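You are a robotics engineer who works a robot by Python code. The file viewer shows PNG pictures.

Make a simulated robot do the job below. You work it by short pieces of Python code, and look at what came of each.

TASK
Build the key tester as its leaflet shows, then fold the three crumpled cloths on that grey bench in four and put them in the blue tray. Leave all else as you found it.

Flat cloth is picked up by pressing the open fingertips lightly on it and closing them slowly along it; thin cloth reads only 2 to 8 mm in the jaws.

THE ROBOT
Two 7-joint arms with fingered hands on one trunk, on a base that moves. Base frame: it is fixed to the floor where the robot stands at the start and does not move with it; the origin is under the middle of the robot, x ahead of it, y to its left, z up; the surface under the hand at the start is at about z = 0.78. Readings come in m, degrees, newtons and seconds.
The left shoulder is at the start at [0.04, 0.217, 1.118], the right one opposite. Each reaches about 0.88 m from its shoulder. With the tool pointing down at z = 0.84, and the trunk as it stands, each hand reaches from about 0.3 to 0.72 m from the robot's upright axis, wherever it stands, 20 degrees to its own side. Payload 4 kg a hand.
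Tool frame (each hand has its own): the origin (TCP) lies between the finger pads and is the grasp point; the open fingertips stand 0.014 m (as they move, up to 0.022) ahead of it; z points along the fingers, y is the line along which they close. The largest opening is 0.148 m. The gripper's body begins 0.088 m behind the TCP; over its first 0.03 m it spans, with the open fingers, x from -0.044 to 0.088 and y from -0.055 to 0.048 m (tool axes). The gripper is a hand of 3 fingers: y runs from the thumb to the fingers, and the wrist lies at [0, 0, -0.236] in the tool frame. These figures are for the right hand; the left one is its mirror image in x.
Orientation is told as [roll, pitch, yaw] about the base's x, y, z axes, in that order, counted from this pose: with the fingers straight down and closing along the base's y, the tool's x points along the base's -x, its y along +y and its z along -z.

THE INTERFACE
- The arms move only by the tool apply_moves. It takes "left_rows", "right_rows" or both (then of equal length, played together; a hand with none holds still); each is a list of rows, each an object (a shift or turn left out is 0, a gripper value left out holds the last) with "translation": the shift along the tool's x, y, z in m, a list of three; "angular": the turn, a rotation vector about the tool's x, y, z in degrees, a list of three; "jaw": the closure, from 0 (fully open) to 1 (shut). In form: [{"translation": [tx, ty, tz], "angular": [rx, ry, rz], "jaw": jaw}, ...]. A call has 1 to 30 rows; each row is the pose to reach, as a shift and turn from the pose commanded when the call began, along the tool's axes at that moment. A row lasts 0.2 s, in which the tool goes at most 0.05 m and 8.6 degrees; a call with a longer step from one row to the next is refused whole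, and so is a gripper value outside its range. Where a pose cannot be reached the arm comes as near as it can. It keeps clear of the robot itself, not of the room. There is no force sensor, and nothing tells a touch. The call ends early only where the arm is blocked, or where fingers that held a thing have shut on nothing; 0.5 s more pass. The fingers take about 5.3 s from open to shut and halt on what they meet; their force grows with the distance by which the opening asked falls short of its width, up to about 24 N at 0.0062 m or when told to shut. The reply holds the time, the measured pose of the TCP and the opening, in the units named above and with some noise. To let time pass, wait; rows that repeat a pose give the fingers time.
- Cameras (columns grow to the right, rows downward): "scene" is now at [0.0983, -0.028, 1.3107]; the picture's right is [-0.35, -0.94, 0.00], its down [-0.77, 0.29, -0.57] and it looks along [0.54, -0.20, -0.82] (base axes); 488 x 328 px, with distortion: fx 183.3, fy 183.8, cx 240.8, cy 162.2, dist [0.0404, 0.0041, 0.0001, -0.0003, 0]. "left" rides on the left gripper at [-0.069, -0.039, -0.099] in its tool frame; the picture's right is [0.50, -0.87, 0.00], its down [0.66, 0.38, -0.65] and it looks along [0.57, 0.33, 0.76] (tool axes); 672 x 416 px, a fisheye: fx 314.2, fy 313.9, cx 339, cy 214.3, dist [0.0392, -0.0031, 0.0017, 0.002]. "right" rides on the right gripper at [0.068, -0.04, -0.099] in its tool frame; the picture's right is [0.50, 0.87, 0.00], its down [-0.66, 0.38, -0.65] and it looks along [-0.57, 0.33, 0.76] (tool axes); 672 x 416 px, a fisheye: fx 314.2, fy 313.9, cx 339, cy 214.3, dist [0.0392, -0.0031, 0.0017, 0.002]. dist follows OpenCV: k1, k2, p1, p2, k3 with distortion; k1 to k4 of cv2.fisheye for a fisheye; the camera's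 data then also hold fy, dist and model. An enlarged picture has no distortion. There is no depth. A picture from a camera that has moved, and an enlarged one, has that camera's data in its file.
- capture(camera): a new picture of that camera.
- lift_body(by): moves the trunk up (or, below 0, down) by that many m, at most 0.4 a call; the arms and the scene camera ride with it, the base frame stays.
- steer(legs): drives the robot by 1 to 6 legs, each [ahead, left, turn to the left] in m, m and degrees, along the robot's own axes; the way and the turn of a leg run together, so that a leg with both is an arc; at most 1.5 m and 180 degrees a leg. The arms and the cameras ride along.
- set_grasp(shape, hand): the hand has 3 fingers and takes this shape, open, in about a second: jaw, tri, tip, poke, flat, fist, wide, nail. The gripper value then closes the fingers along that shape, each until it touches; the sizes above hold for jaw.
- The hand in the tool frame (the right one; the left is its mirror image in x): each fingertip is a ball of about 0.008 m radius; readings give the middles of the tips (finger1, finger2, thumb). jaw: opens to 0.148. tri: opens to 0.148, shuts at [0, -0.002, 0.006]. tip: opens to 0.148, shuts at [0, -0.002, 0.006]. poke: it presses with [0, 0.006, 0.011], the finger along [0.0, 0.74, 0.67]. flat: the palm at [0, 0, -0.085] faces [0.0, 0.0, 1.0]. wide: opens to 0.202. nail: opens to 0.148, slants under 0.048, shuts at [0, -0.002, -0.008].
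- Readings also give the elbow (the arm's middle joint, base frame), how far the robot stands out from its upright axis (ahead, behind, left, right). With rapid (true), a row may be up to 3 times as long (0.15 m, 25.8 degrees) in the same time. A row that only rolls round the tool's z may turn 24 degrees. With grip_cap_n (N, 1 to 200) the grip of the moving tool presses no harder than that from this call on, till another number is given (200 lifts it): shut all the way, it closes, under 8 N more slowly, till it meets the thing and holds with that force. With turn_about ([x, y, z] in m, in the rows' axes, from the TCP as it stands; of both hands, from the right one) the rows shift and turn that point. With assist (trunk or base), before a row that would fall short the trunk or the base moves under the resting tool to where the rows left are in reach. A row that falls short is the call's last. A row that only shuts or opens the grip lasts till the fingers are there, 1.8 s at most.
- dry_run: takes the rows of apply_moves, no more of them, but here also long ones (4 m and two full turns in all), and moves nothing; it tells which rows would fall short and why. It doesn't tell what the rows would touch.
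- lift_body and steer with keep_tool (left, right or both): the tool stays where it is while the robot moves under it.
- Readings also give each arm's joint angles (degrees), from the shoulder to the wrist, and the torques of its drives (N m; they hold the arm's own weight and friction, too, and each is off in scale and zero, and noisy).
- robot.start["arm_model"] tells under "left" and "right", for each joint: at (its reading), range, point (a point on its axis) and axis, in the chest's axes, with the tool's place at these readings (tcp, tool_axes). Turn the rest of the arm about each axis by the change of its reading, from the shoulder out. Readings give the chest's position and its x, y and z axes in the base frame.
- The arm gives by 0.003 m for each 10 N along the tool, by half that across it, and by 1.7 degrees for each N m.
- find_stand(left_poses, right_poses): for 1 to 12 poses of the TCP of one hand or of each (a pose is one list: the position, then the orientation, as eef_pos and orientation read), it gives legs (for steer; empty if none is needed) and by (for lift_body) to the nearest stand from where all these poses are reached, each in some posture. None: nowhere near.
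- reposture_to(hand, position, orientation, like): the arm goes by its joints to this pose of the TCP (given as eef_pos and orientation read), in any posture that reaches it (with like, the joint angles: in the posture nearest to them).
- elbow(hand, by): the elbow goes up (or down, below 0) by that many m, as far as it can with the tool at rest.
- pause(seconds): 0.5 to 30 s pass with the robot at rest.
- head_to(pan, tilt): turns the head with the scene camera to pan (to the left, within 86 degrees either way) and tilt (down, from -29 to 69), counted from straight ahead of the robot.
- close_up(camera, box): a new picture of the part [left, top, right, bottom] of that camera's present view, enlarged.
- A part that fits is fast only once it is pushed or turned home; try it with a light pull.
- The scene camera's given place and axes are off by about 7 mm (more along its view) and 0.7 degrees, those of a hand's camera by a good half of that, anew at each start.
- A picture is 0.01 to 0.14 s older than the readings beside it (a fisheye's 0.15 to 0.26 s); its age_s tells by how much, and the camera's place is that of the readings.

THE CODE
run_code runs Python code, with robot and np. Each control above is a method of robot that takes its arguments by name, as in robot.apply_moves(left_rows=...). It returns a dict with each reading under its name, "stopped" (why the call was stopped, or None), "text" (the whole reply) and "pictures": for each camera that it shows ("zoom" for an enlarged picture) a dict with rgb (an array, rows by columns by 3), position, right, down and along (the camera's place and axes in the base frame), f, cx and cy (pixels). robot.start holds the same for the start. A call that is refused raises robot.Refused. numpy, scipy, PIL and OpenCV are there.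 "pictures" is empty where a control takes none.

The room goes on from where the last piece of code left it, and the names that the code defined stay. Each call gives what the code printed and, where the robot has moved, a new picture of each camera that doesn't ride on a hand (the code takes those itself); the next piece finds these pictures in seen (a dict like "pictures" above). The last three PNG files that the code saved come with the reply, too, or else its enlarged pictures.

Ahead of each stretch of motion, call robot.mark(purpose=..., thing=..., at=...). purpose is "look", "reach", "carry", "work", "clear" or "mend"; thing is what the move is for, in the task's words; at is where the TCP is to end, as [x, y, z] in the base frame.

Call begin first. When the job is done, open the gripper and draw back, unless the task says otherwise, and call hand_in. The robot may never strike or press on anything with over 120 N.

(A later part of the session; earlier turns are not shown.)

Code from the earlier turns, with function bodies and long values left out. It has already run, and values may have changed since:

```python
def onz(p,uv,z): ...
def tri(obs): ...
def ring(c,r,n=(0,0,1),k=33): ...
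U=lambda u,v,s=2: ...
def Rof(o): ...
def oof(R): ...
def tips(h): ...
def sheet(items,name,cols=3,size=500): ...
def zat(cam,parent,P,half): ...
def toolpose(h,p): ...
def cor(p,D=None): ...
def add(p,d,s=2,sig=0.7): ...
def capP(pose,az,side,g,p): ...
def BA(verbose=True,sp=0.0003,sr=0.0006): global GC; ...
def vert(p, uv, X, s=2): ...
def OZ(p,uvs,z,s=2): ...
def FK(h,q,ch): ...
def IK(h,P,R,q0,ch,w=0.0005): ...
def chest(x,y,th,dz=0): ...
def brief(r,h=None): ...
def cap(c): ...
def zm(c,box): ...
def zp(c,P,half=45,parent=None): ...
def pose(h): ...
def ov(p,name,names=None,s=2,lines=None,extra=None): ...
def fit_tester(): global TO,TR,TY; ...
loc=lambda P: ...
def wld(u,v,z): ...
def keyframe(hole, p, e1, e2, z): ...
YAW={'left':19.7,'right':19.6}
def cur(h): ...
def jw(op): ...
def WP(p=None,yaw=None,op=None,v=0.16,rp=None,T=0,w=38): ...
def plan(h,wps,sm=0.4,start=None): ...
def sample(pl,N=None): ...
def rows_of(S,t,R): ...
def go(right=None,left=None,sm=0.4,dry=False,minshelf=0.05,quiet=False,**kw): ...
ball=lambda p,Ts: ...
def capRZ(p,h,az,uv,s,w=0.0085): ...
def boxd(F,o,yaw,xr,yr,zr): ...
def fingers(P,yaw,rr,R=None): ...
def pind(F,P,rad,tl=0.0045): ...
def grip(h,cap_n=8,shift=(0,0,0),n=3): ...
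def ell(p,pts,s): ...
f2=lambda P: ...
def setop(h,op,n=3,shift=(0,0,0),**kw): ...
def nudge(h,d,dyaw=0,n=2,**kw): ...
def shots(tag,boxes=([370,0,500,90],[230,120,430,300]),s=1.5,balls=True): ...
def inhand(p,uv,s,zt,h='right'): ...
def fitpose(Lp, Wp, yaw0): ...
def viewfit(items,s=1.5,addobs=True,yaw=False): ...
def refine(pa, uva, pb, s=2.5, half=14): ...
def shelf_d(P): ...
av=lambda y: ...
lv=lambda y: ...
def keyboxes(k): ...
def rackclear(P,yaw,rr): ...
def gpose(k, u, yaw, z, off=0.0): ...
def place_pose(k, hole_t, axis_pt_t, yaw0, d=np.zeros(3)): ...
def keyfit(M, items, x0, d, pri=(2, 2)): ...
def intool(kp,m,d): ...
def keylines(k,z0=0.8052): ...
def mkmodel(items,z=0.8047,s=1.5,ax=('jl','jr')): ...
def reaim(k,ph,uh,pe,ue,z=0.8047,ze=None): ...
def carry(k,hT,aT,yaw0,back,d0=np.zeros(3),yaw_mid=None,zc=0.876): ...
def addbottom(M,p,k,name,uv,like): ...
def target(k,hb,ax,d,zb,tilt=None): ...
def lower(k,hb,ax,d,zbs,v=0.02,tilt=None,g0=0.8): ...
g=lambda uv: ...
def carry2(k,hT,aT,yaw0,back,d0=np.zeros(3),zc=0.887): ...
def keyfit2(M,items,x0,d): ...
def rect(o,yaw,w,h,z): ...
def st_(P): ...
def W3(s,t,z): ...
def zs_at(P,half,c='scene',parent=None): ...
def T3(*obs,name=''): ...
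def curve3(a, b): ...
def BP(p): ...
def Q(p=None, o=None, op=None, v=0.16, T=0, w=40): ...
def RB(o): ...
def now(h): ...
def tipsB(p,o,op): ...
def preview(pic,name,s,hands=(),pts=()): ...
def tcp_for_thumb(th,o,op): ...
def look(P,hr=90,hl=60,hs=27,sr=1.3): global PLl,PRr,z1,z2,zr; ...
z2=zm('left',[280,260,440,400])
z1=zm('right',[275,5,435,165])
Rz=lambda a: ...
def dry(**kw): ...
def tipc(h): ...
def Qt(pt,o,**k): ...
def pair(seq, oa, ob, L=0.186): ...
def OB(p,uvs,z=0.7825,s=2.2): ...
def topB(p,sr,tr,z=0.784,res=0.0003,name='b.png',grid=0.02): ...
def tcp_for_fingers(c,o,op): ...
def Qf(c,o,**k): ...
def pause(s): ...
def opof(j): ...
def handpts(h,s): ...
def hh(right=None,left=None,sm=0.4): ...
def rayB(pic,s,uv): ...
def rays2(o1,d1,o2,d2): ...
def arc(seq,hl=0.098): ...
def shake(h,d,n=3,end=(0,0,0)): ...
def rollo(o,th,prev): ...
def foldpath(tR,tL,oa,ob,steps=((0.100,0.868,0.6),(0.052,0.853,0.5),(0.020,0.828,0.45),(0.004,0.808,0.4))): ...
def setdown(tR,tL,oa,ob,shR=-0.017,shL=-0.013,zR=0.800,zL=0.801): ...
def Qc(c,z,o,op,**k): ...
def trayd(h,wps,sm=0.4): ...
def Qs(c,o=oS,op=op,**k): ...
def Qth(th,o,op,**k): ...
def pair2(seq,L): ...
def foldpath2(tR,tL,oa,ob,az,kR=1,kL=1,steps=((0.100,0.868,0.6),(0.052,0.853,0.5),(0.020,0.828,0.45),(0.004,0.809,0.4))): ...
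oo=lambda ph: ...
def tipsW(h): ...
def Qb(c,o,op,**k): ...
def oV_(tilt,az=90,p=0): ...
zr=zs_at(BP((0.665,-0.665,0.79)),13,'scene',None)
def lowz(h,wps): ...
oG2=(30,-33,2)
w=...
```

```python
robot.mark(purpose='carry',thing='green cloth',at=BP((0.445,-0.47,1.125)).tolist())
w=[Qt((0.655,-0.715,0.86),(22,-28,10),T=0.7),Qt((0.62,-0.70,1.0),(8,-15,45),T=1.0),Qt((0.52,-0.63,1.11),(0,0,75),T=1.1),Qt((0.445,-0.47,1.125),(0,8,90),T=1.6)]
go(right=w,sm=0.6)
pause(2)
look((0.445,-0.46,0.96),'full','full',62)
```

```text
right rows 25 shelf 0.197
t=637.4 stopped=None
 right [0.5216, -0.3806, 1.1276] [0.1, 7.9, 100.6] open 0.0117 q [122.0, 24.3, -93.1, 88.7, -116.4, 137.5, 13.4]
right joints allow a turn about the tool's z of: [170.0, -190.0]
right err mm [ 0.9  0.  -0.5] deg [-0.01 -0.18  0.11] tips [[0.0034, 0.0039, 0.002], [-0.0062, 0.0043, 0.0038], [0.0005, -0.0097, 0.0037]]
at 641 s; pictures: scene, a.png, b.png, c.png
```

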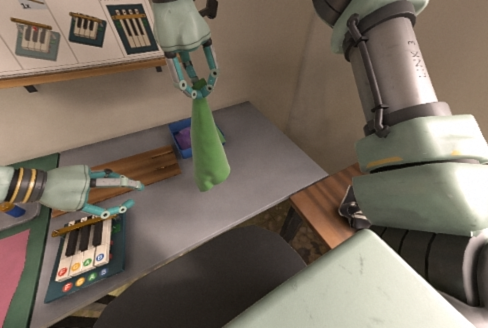

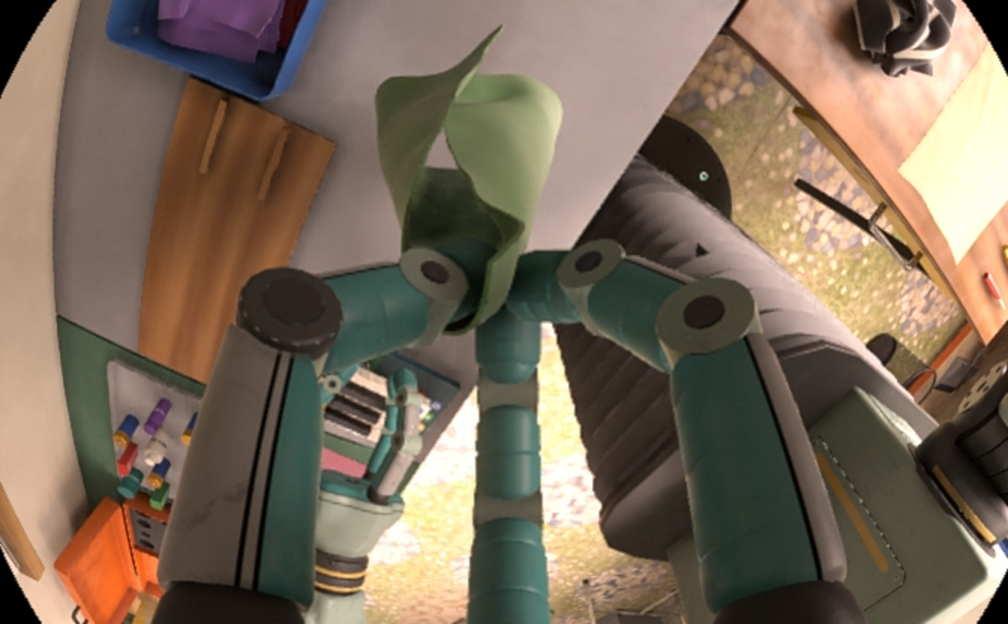

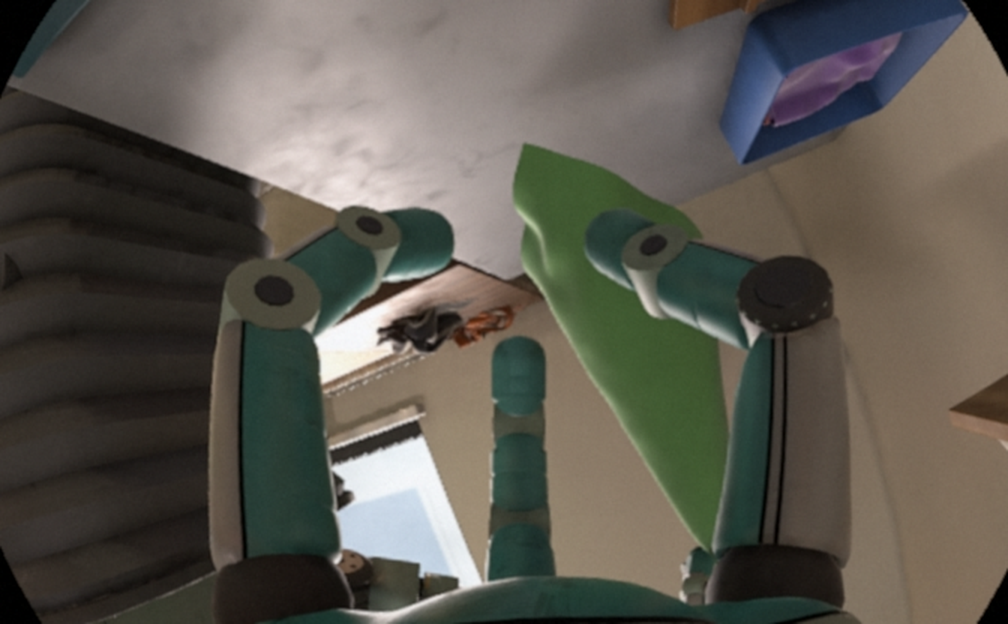

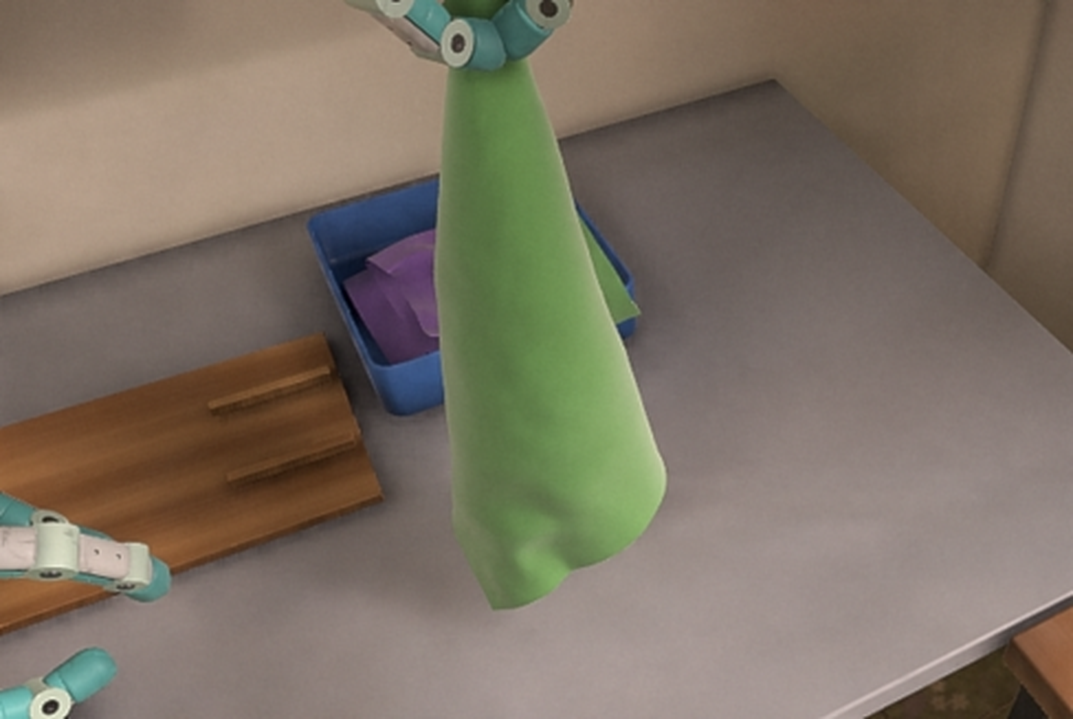

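```python
C=T3((z1,1.5,(502,27)),(zr,2.2,(640,315)),name='corner')
Bm=T3((z2,1.5,(525,145)),(zr,2.2,(493,608)),name='bottom')
look(C,45,0,22,sr=1.5)
```

```text
corner [ 0.4725 -0.5322  0.9376] err mm [2.7 2.7]
bottom [ 0.4339 -0.4097  0.8006] err mm [3.3 3.3]
at 642 s; pictures: a.png, c.png
```

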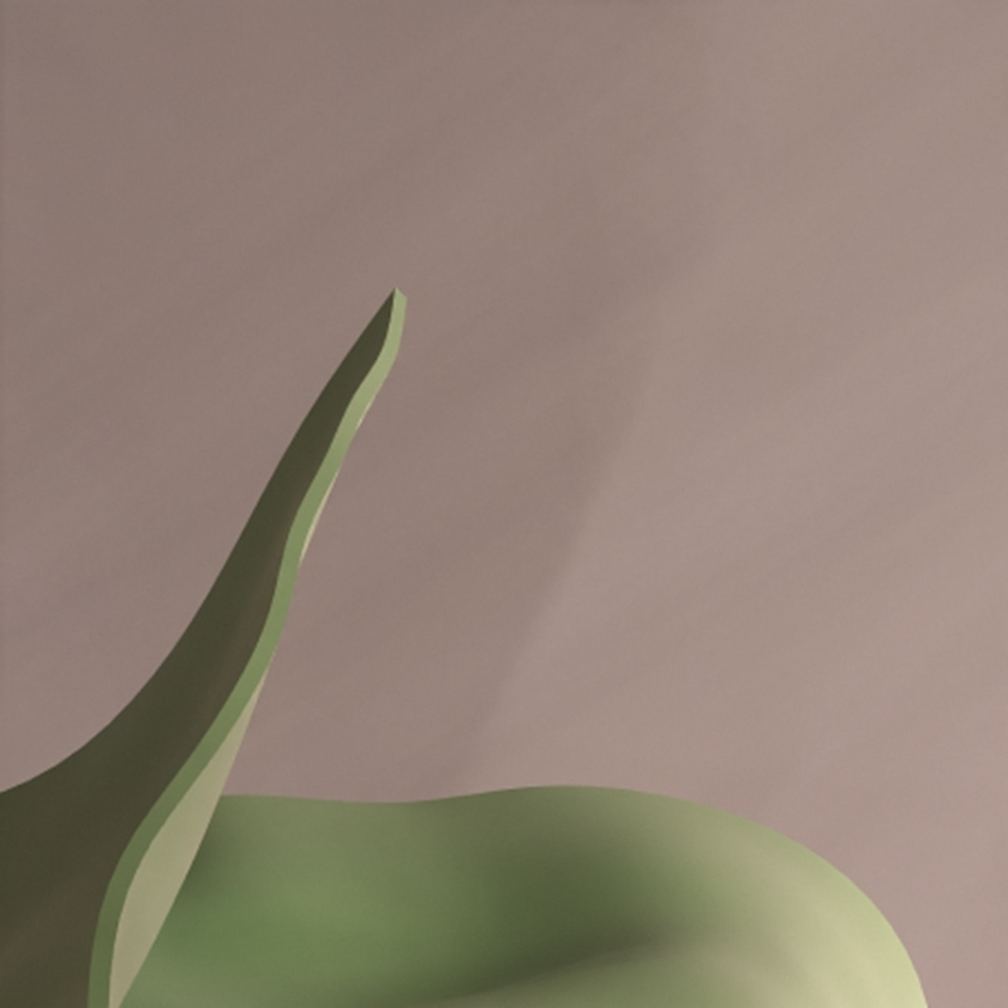

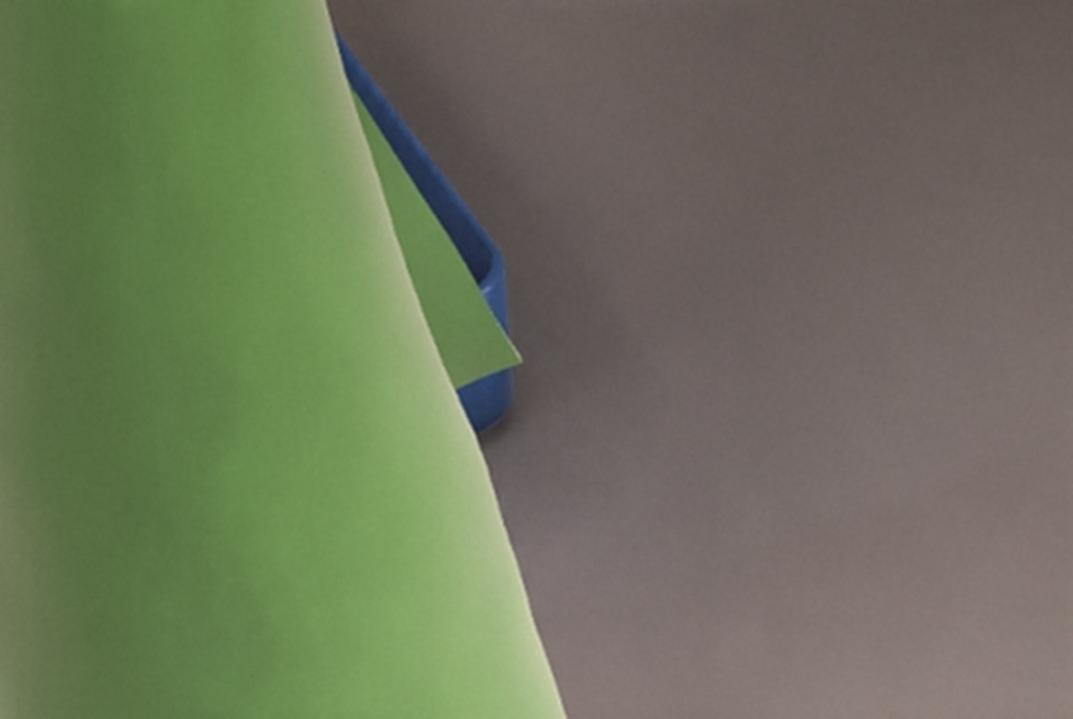

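```python
wr=[Qt((0.445,-0.47,1.125),(0,8,110),T=0.8),Qt((0.445,-0.47,1.125),(0,8,245),T=3.3),Qt((0.445,-0.47,1.125),(0,8,262),T=0.9)]
wl=[Q(T=3.2),Qt((0.434,-0.325,0.975),(0,55,84),op=0.04,T=1.8)]
print(dry(right=wr,left=wl), hh(wr,wl).min())
```

```text
every row is in reach 154
at 642 s; pictures: scene
```

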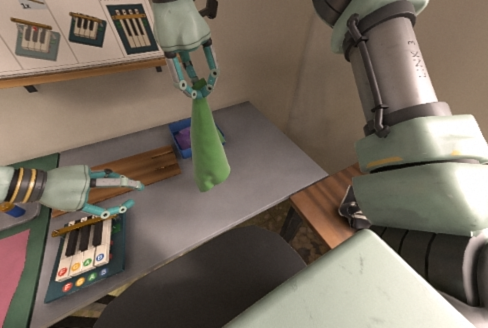

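```python
robot.mark(purpose='reach',thing='green cloth, second corner',at=BP((0.424,-0.42,0.935)).tolist())
go(right=wr,left=wl,sm=0.5)
pause(2.5)
look((0.43,-0.42,0.95),'full','full',45)
```

```text
left rows 28 shelf 0.231
right rows 28 shelf 0.24
t=647.5 stopped=None
 left [0.4839, -0.239, 0.9762] [0.2, 55.2, 94.6] open 0.0401 q [78.9, 41.5, -74.8, 106.9, -80.2, 63.4, 32.1]
 right [0.5229, -0.3821, 1.128] [-0.1, 7.6, -87.7] open 0.0117 q [123.9, 33.0, -95.8, 92.7, -96.7, 115.4, -148.5]
left joints allow a turn about the tool's z of: [200.0, -200.0]
right joints allow a turn about the tool's z of: [340.0, -20.0]
left err mm [ 0.3 -0.6  0.3] deg [0.   0.16 0.06] tips [[-0.024, 0.0142, 0.0063], [0.0251, 0.0145, 0.0063], [0.0009, -0.0292, 0.0062]]
right err mm [-0.9 -0.2 -0.1] deg [-0.13 -0.4  -0.12] tips [[0.0034, 0.0039, 0.002], [-0.0064, 0.004, 0.0024], [0.0005, -0.0097, 0.0037]]
at 650 s; pictures: scene, a.png, b.png, c.png
```

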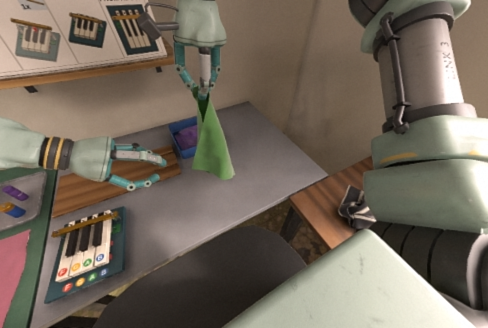

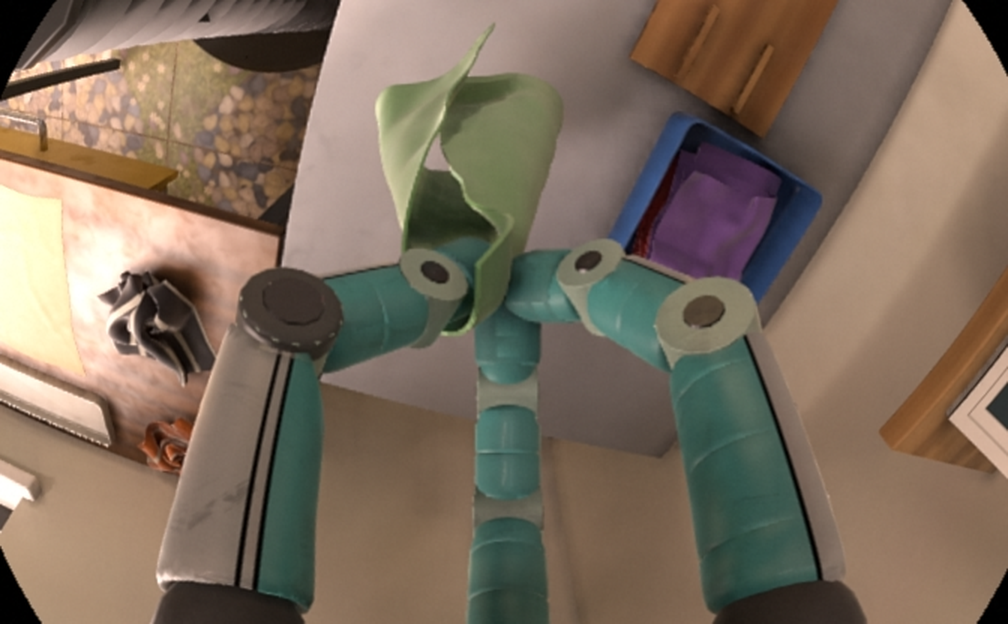

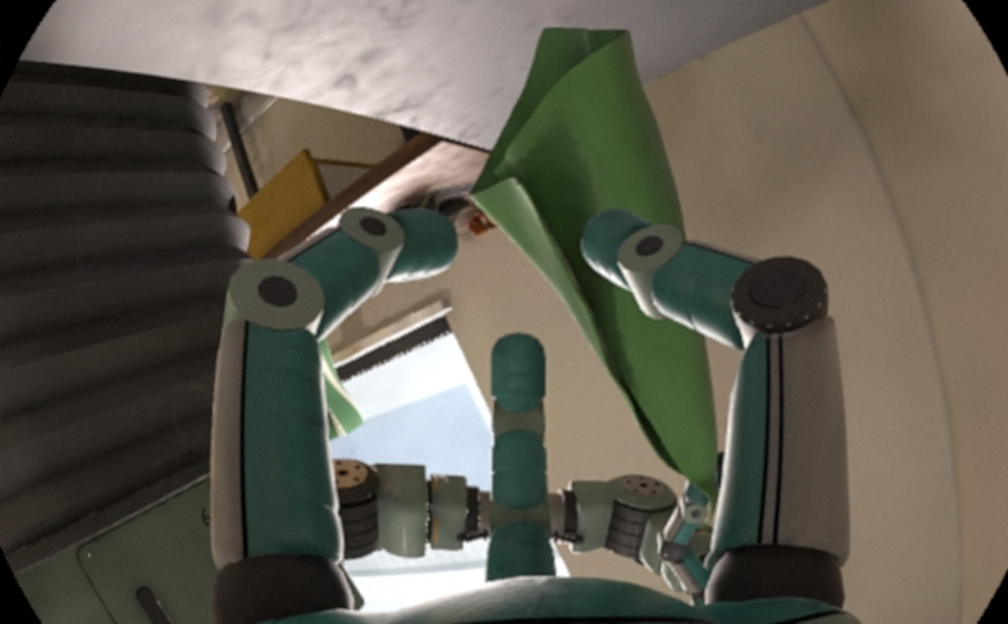

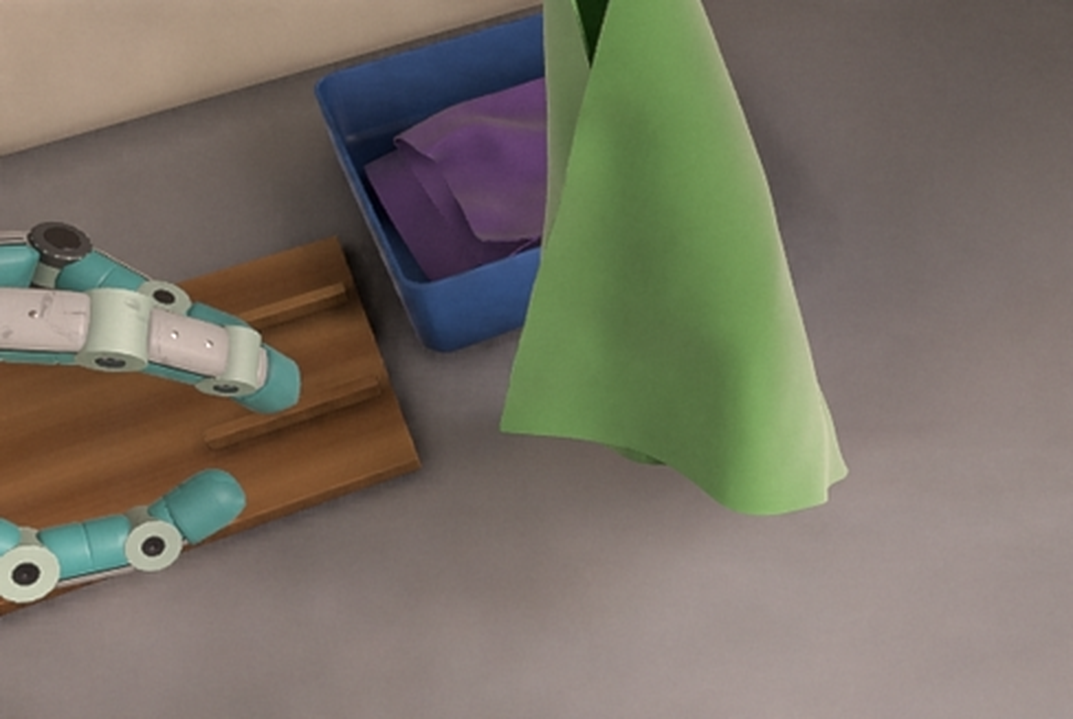

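```python
C=T3((z1,1.5,(492,24)),(z2,1.5,(514,178)),(zr,2.2,(501,431)),name='corner')
look(C+[0,-0.015,0.01],50,70,20,sr=1.5)
```

```text
corner [ 0.4227 -0.4027  0.9275] err mm [0.6 1.4 1.7]
at 650 s; pictures: a.png, b.png, c.png
```

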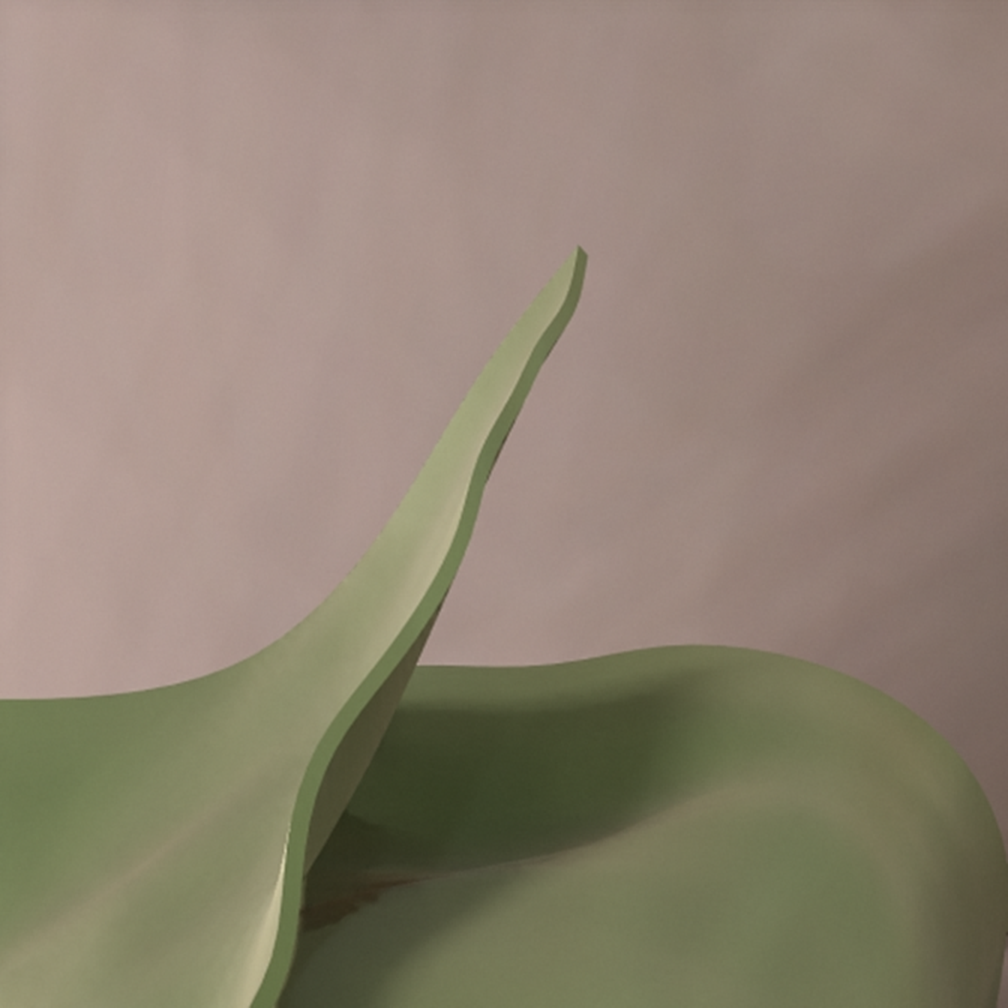

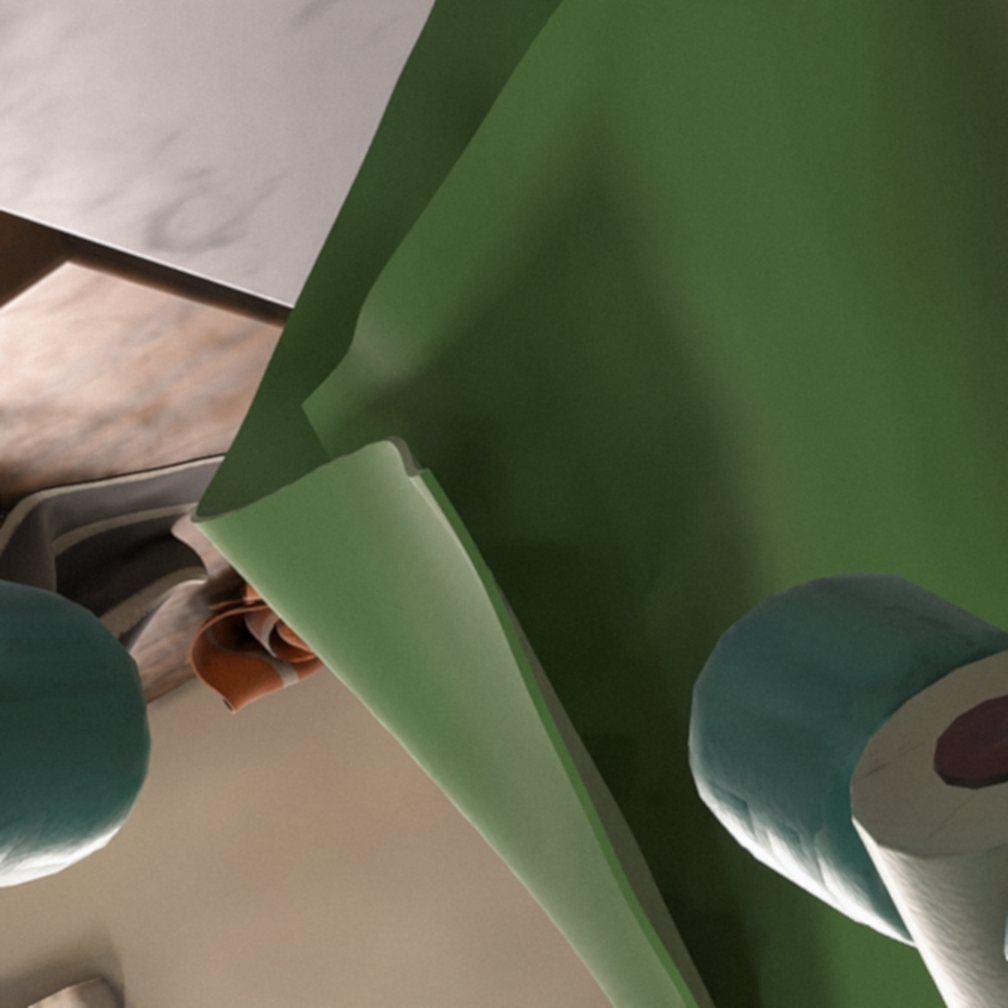

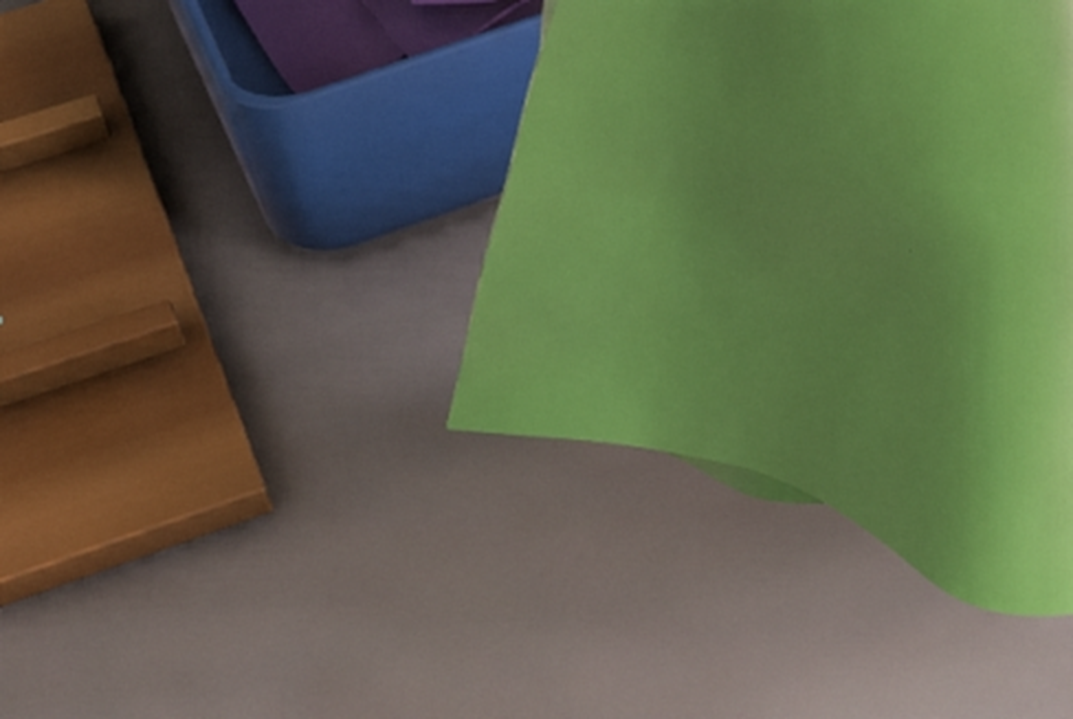

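```python
C=T3((z1,1.5,(583,250)),(z2,1.5,(421,472)),(zr,2.2,(447,429)),name='corner')
C=T3((z1,1.5,(583,250)),(z2,1.5,(421,472)),name='corner')
Ea=curve3((zr,2.2,[(462,360),(478,290),(497,215),(515,140),(535,65)]),(z2,1.5,[(421,472),(455,525),(490,585),(520,655),(555,730),(590,805),(620,870),(660,950),(690,1005)]))
Ec=curve3((zr,2.2,[(500,432),(560,437),(620,444),(680,454),(750,468),(820,500)]),(z1,1.5,[(580,247),(520,320),(460,405),(410,485),(370,548),(320,605),(260,652),(180,684),(80,697),(0,699)]))
```

```text
corner [ 0.4232 -0.4021  0.9303] err mm [0.5 0.5 0.8]
corner [ 0.4236 -0.4017  0.9309] err mm [0. 0.]
(462, 360) [[0.424, -0.407, 0.942]]
(478, 290) [[0.422, -0.412, 0.957]]
(497, 215) [[0.421, -0.418, 0.971]]
(515, 140) [[0.42, -0.423, 0.986]]
(535, 65) [[0.42, -0.428, 0.994]]
(500, 432) [[0.42, -0.409, 0.928]]
(560, 437) [[0.417, -0.418, 0.925]]
(620, 444) [[0.414, -0.426, 0.922]]
(680, 454) [[0.411, -0.434, 0.918]]
(750, 468) [[0.406, -0.443, 0.915]]
(820, 500) [[0.397, -0.451, 0.912]]
at 650 s; pictures: none, as the robot has not moved
```

```python
oL=(0,66,73); PL=np.array([0.4175,-0.4230,0.9403]); zt=RB(oL)[:,2]
wl=[Qt(PL-0.05*zt,oL,op=0.036,T=0.9),Qt(PL,oL,op=0.034,T=0.9)]
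print(dry(left=wl), hh(None,wl).min())
go(left=wl,sm=0.3)
print(np.round(tipsW('left'),4))
look(PL,50,80,20,sr=1.5)
```

```text
every row is in reach 128
left rows 11 shelf 0.197
t=653.4 stopped=None
 left [0.4856, -0.3369, 0.9414] [0.1, 65.9, 83.1] open 0.0347 q [69.5, 27.1, -73.1, 95.6, -73.4, 62.4, 15.5]
left joints allow a turn about the tool's z of: [190.0, -230.0]
left err mm [-0.1  0.4  0.7] deg [-0.03 -0.09 -0.4 ] tips [[-0.0218, 0.013, 0.0064], [0.0219, 0.0124, 0.0065], [0.0, -0.0245, 0.0067]]
[[ 0.4058 -0.4128  0.9197]
 [ 0.401  -0.4301  0.9595]
 [ 0.4389 -0.4328  0.9395]]
at 653 s; pictures: scene, a.png, b.png, c.png
```

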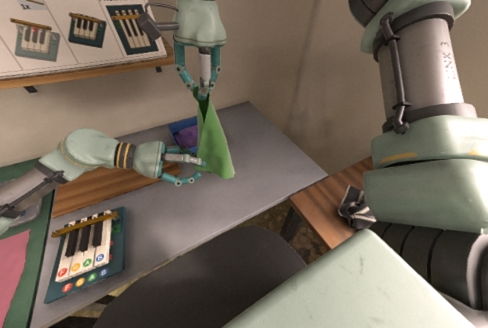

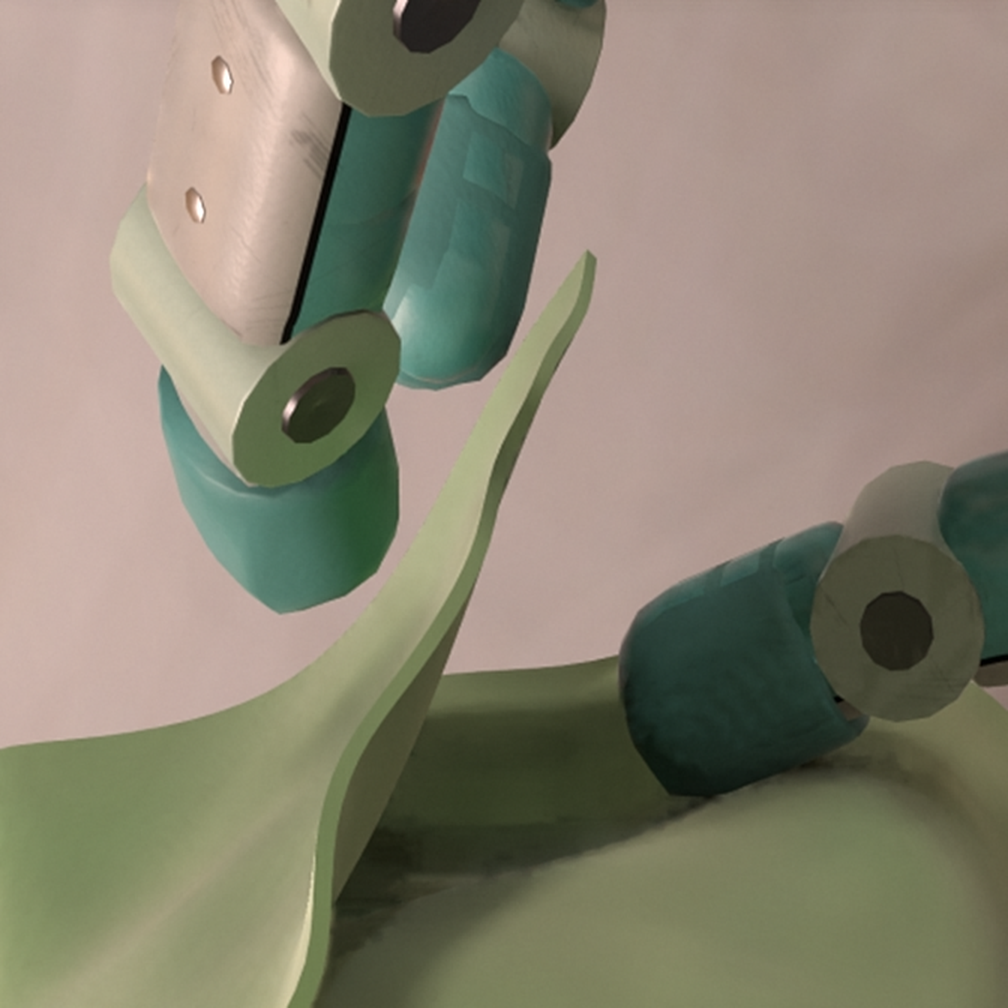

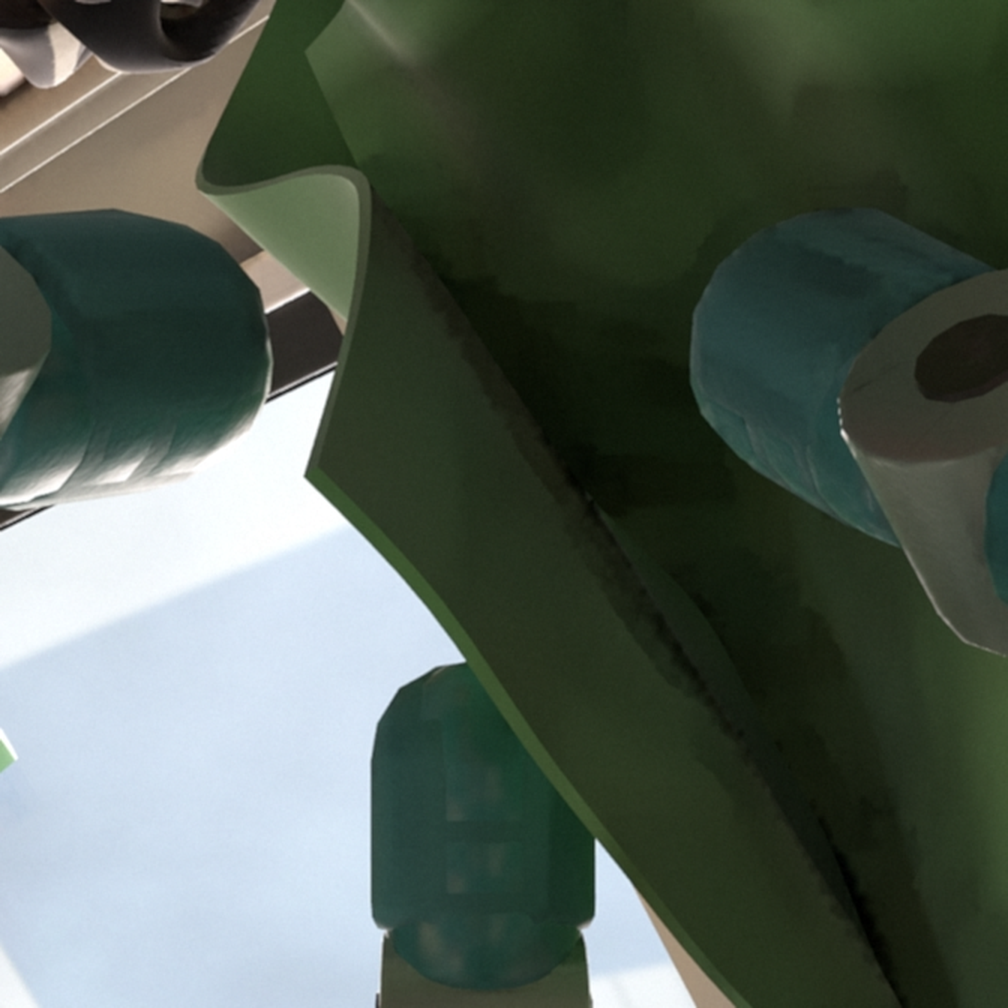

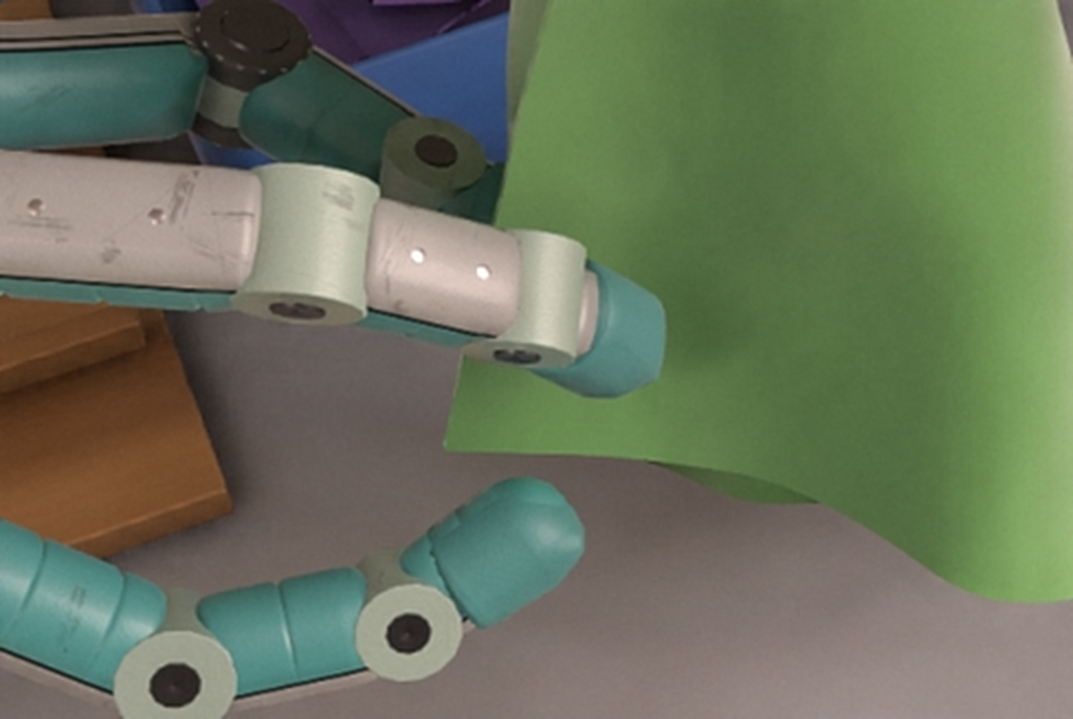

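```python
go(left=[Qt(PL+[0.0005,0.001,0.0005],oL,op=0.0,T=1.3),Q(T=0.3)],sm=0.25,grip_cap_n=14)
print(np.round(tipsW('left'),4), tipc('left'), tipc('right'))
look(PL,50,80,20,sr=1.5)
```

```text
left rows 10 shelf 0.212
t=657.2 stopped=None
 left [0.4852, -0.3361, 0.9412] [0.2, 65.9, 83.8] open 0.0093 q [69.4, 27.5, -73.1, 96.2, -73.6, 61.7, 16.4]
left joints allow a turn about the tool's z of: [190.0, -230.0]
left err mm [-0.8  0.2 -0.1] deg [ 0.05 -0.09  0.18] tips [[-0.0069, 0.0033, 0.0043], [0.0064, 0.0035, 0.0029], [0.0005, -0.0104, 0.0042]]
[[ 0.4136 -0.4188  0.9339]
 [ 0.4122 -0.4227  0.9466]
 [ 0.4258 -0.4256  0.9407]] [ 0.4172 -0.4216  0.9407] [ 0.4442 -0.4705  1.1248]
at 659 s; pictures: scene, a.png, b.png, c.png
```

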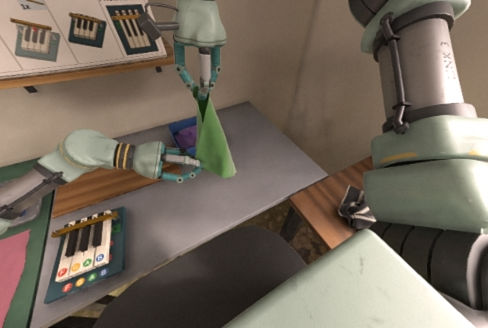

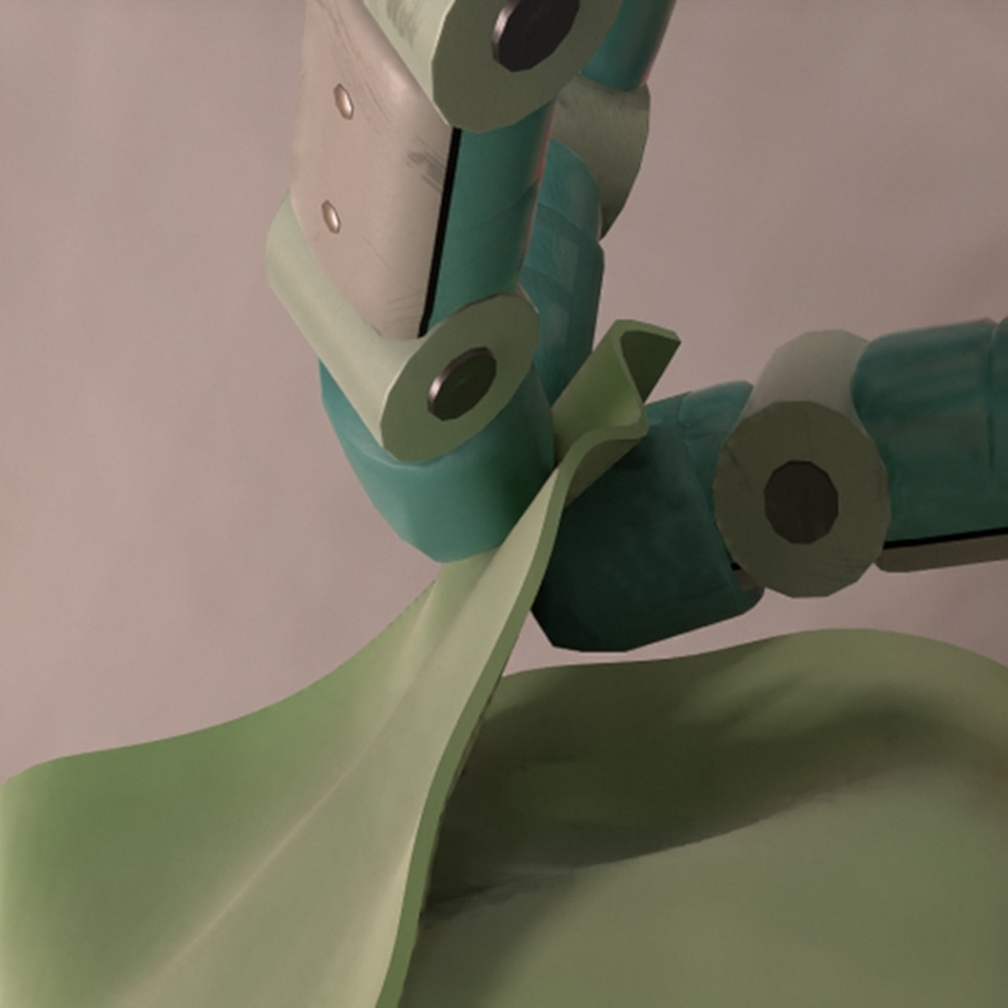

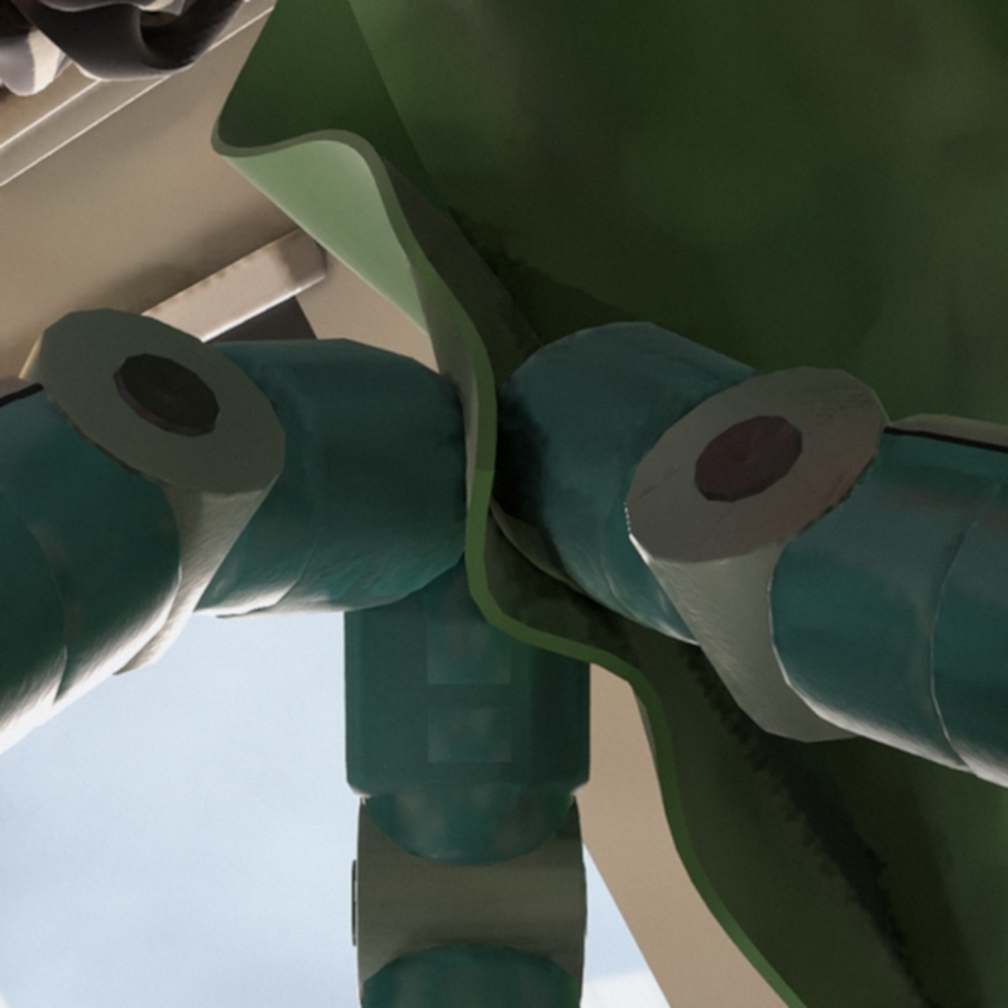

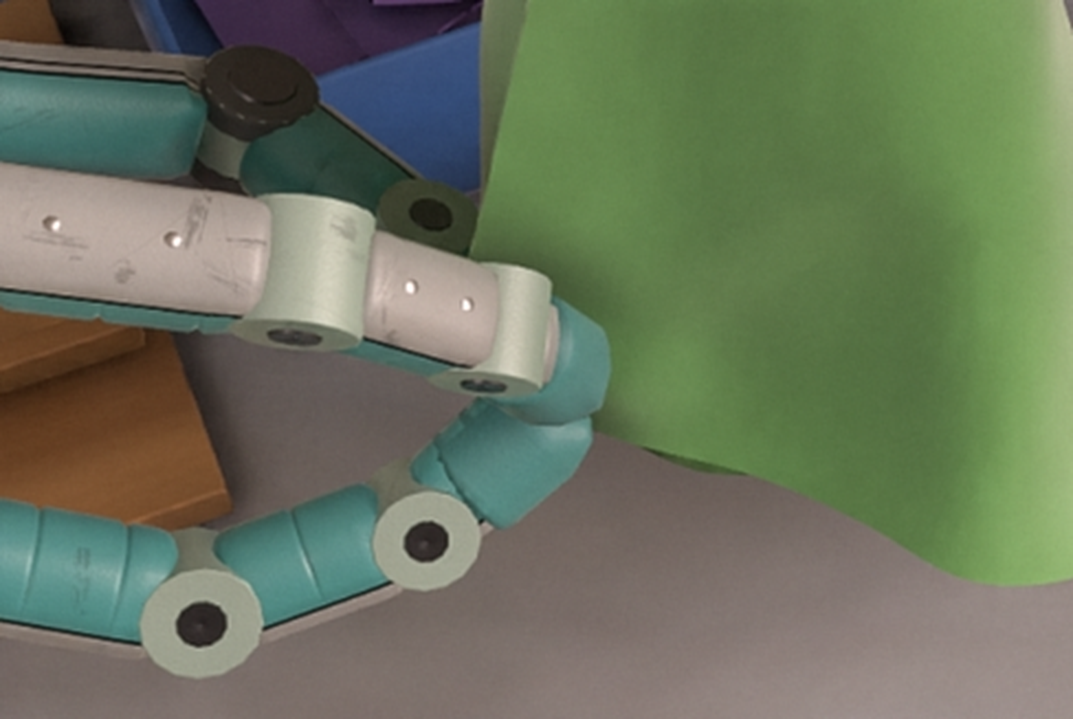

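```python
A=arc([(-55,(0.435,-0.44,1.04),(0,14,100),(0,52,86),1.5),(-28,(0.425,-0.44,1.055),(0,10,90),(0,26,90),0.9),(0,(0.40,-0.44,1.05),(0,0,88),(0,2,92),1.0)],0.098)
wr=[Qt((0.444,-0.478,1.125),(0,8,160),T=2.6,w=42)]+A['right']; wl=[Qt((0.425,-0.405,0.947),(0,63,80),T=2.6)]+A['left']
print(dry(right=wr,left=wl), hh(wr,wl))
print(plan('right',wr)[0],plan('left',wl)[0], YAW)
```

```text
every row is in reach [133 132 132 132 132 132 132 132 132 133 133 134 135 136 136 136 135 134 133 130 128 124 120 116 114 110 105 100  98  97  98  98]
[0.  2.6 4.1 5.  6. ] [0.  2.6 4.1 5.  6. ] {'left': np.float64(83.47499238136062), 'right': np.float64(272.4749923813606)}
at 662 s; pictures: scene
```

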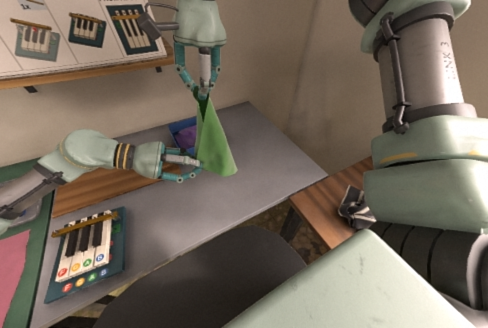

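```python
A=arc([(-55,(0.435,-0.44,1.04),(0,14,100),(0,52,86),1.45),(-28,(0.425,-0.44,1.055),(0,10,90),(0,26,90),0.8),(0,(0.40,-0.44,1.05),(0,0,88),(0,2,92),0.85)],0.098)
wr=[Qt((0.444,-0.478,1.125),(0,8,160),T=2.45,w=42.3)]+A['right']; wl=[Qt((0.425,-0.405,0.947),(0,63,80),T=2.45)]+A['left']
robot.mark(purpose='work',thing='green cloth, spread it',at=BP((0.40,-0.342,1.05)).tolist())
go(right=wr,left=wl,sm=0.4)
pause(1.0)
look((0.40,-0.44,0.95),'full','full',70)
```

```text
left rows 30 shelf 0.214
right rows 30 shelf 0.244
t=668.9 stopped=None
 left [0.4538, -0.2644, 1.0519] [0.2, 2.1, 102.3] open 0.0091 q [120.4, 13.7, -98.3, 98.5, -91.5, 100.2, 52.2]
 right [0.4901, -0.4569, 1.053] [-0.1, -0.3, 98.5] open 0.0116 q [110.8, 43.8, -84.7, 111.3, -114.3, 127.8, 27.2]
left joints allow a turn about the tool's z of: [220.0, -120.0]
right joints allow a turn about the tool's z of: [160.0, -200.0]
left err mm [ 0.6 -0.3 -1.1] deg [ 0.06  0.15 -0.14] tips [[-0.0064, 0.0051, 0.0041], [0.0051, 0.0037, 0.0032], [0.0005, -0.0104, 0.0042]]
right err mm [ 0.7 -0.8 -0. ] deg [-0.21 -0.3   0.03] tips [[0.0034, 0.0039, 0.002], [-0.0058, 0.0025, 0.0021], [0.0005, -0.0097, 0.0037]]
at 671 s; pictures: scene, a.png, b.png, c.png
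```

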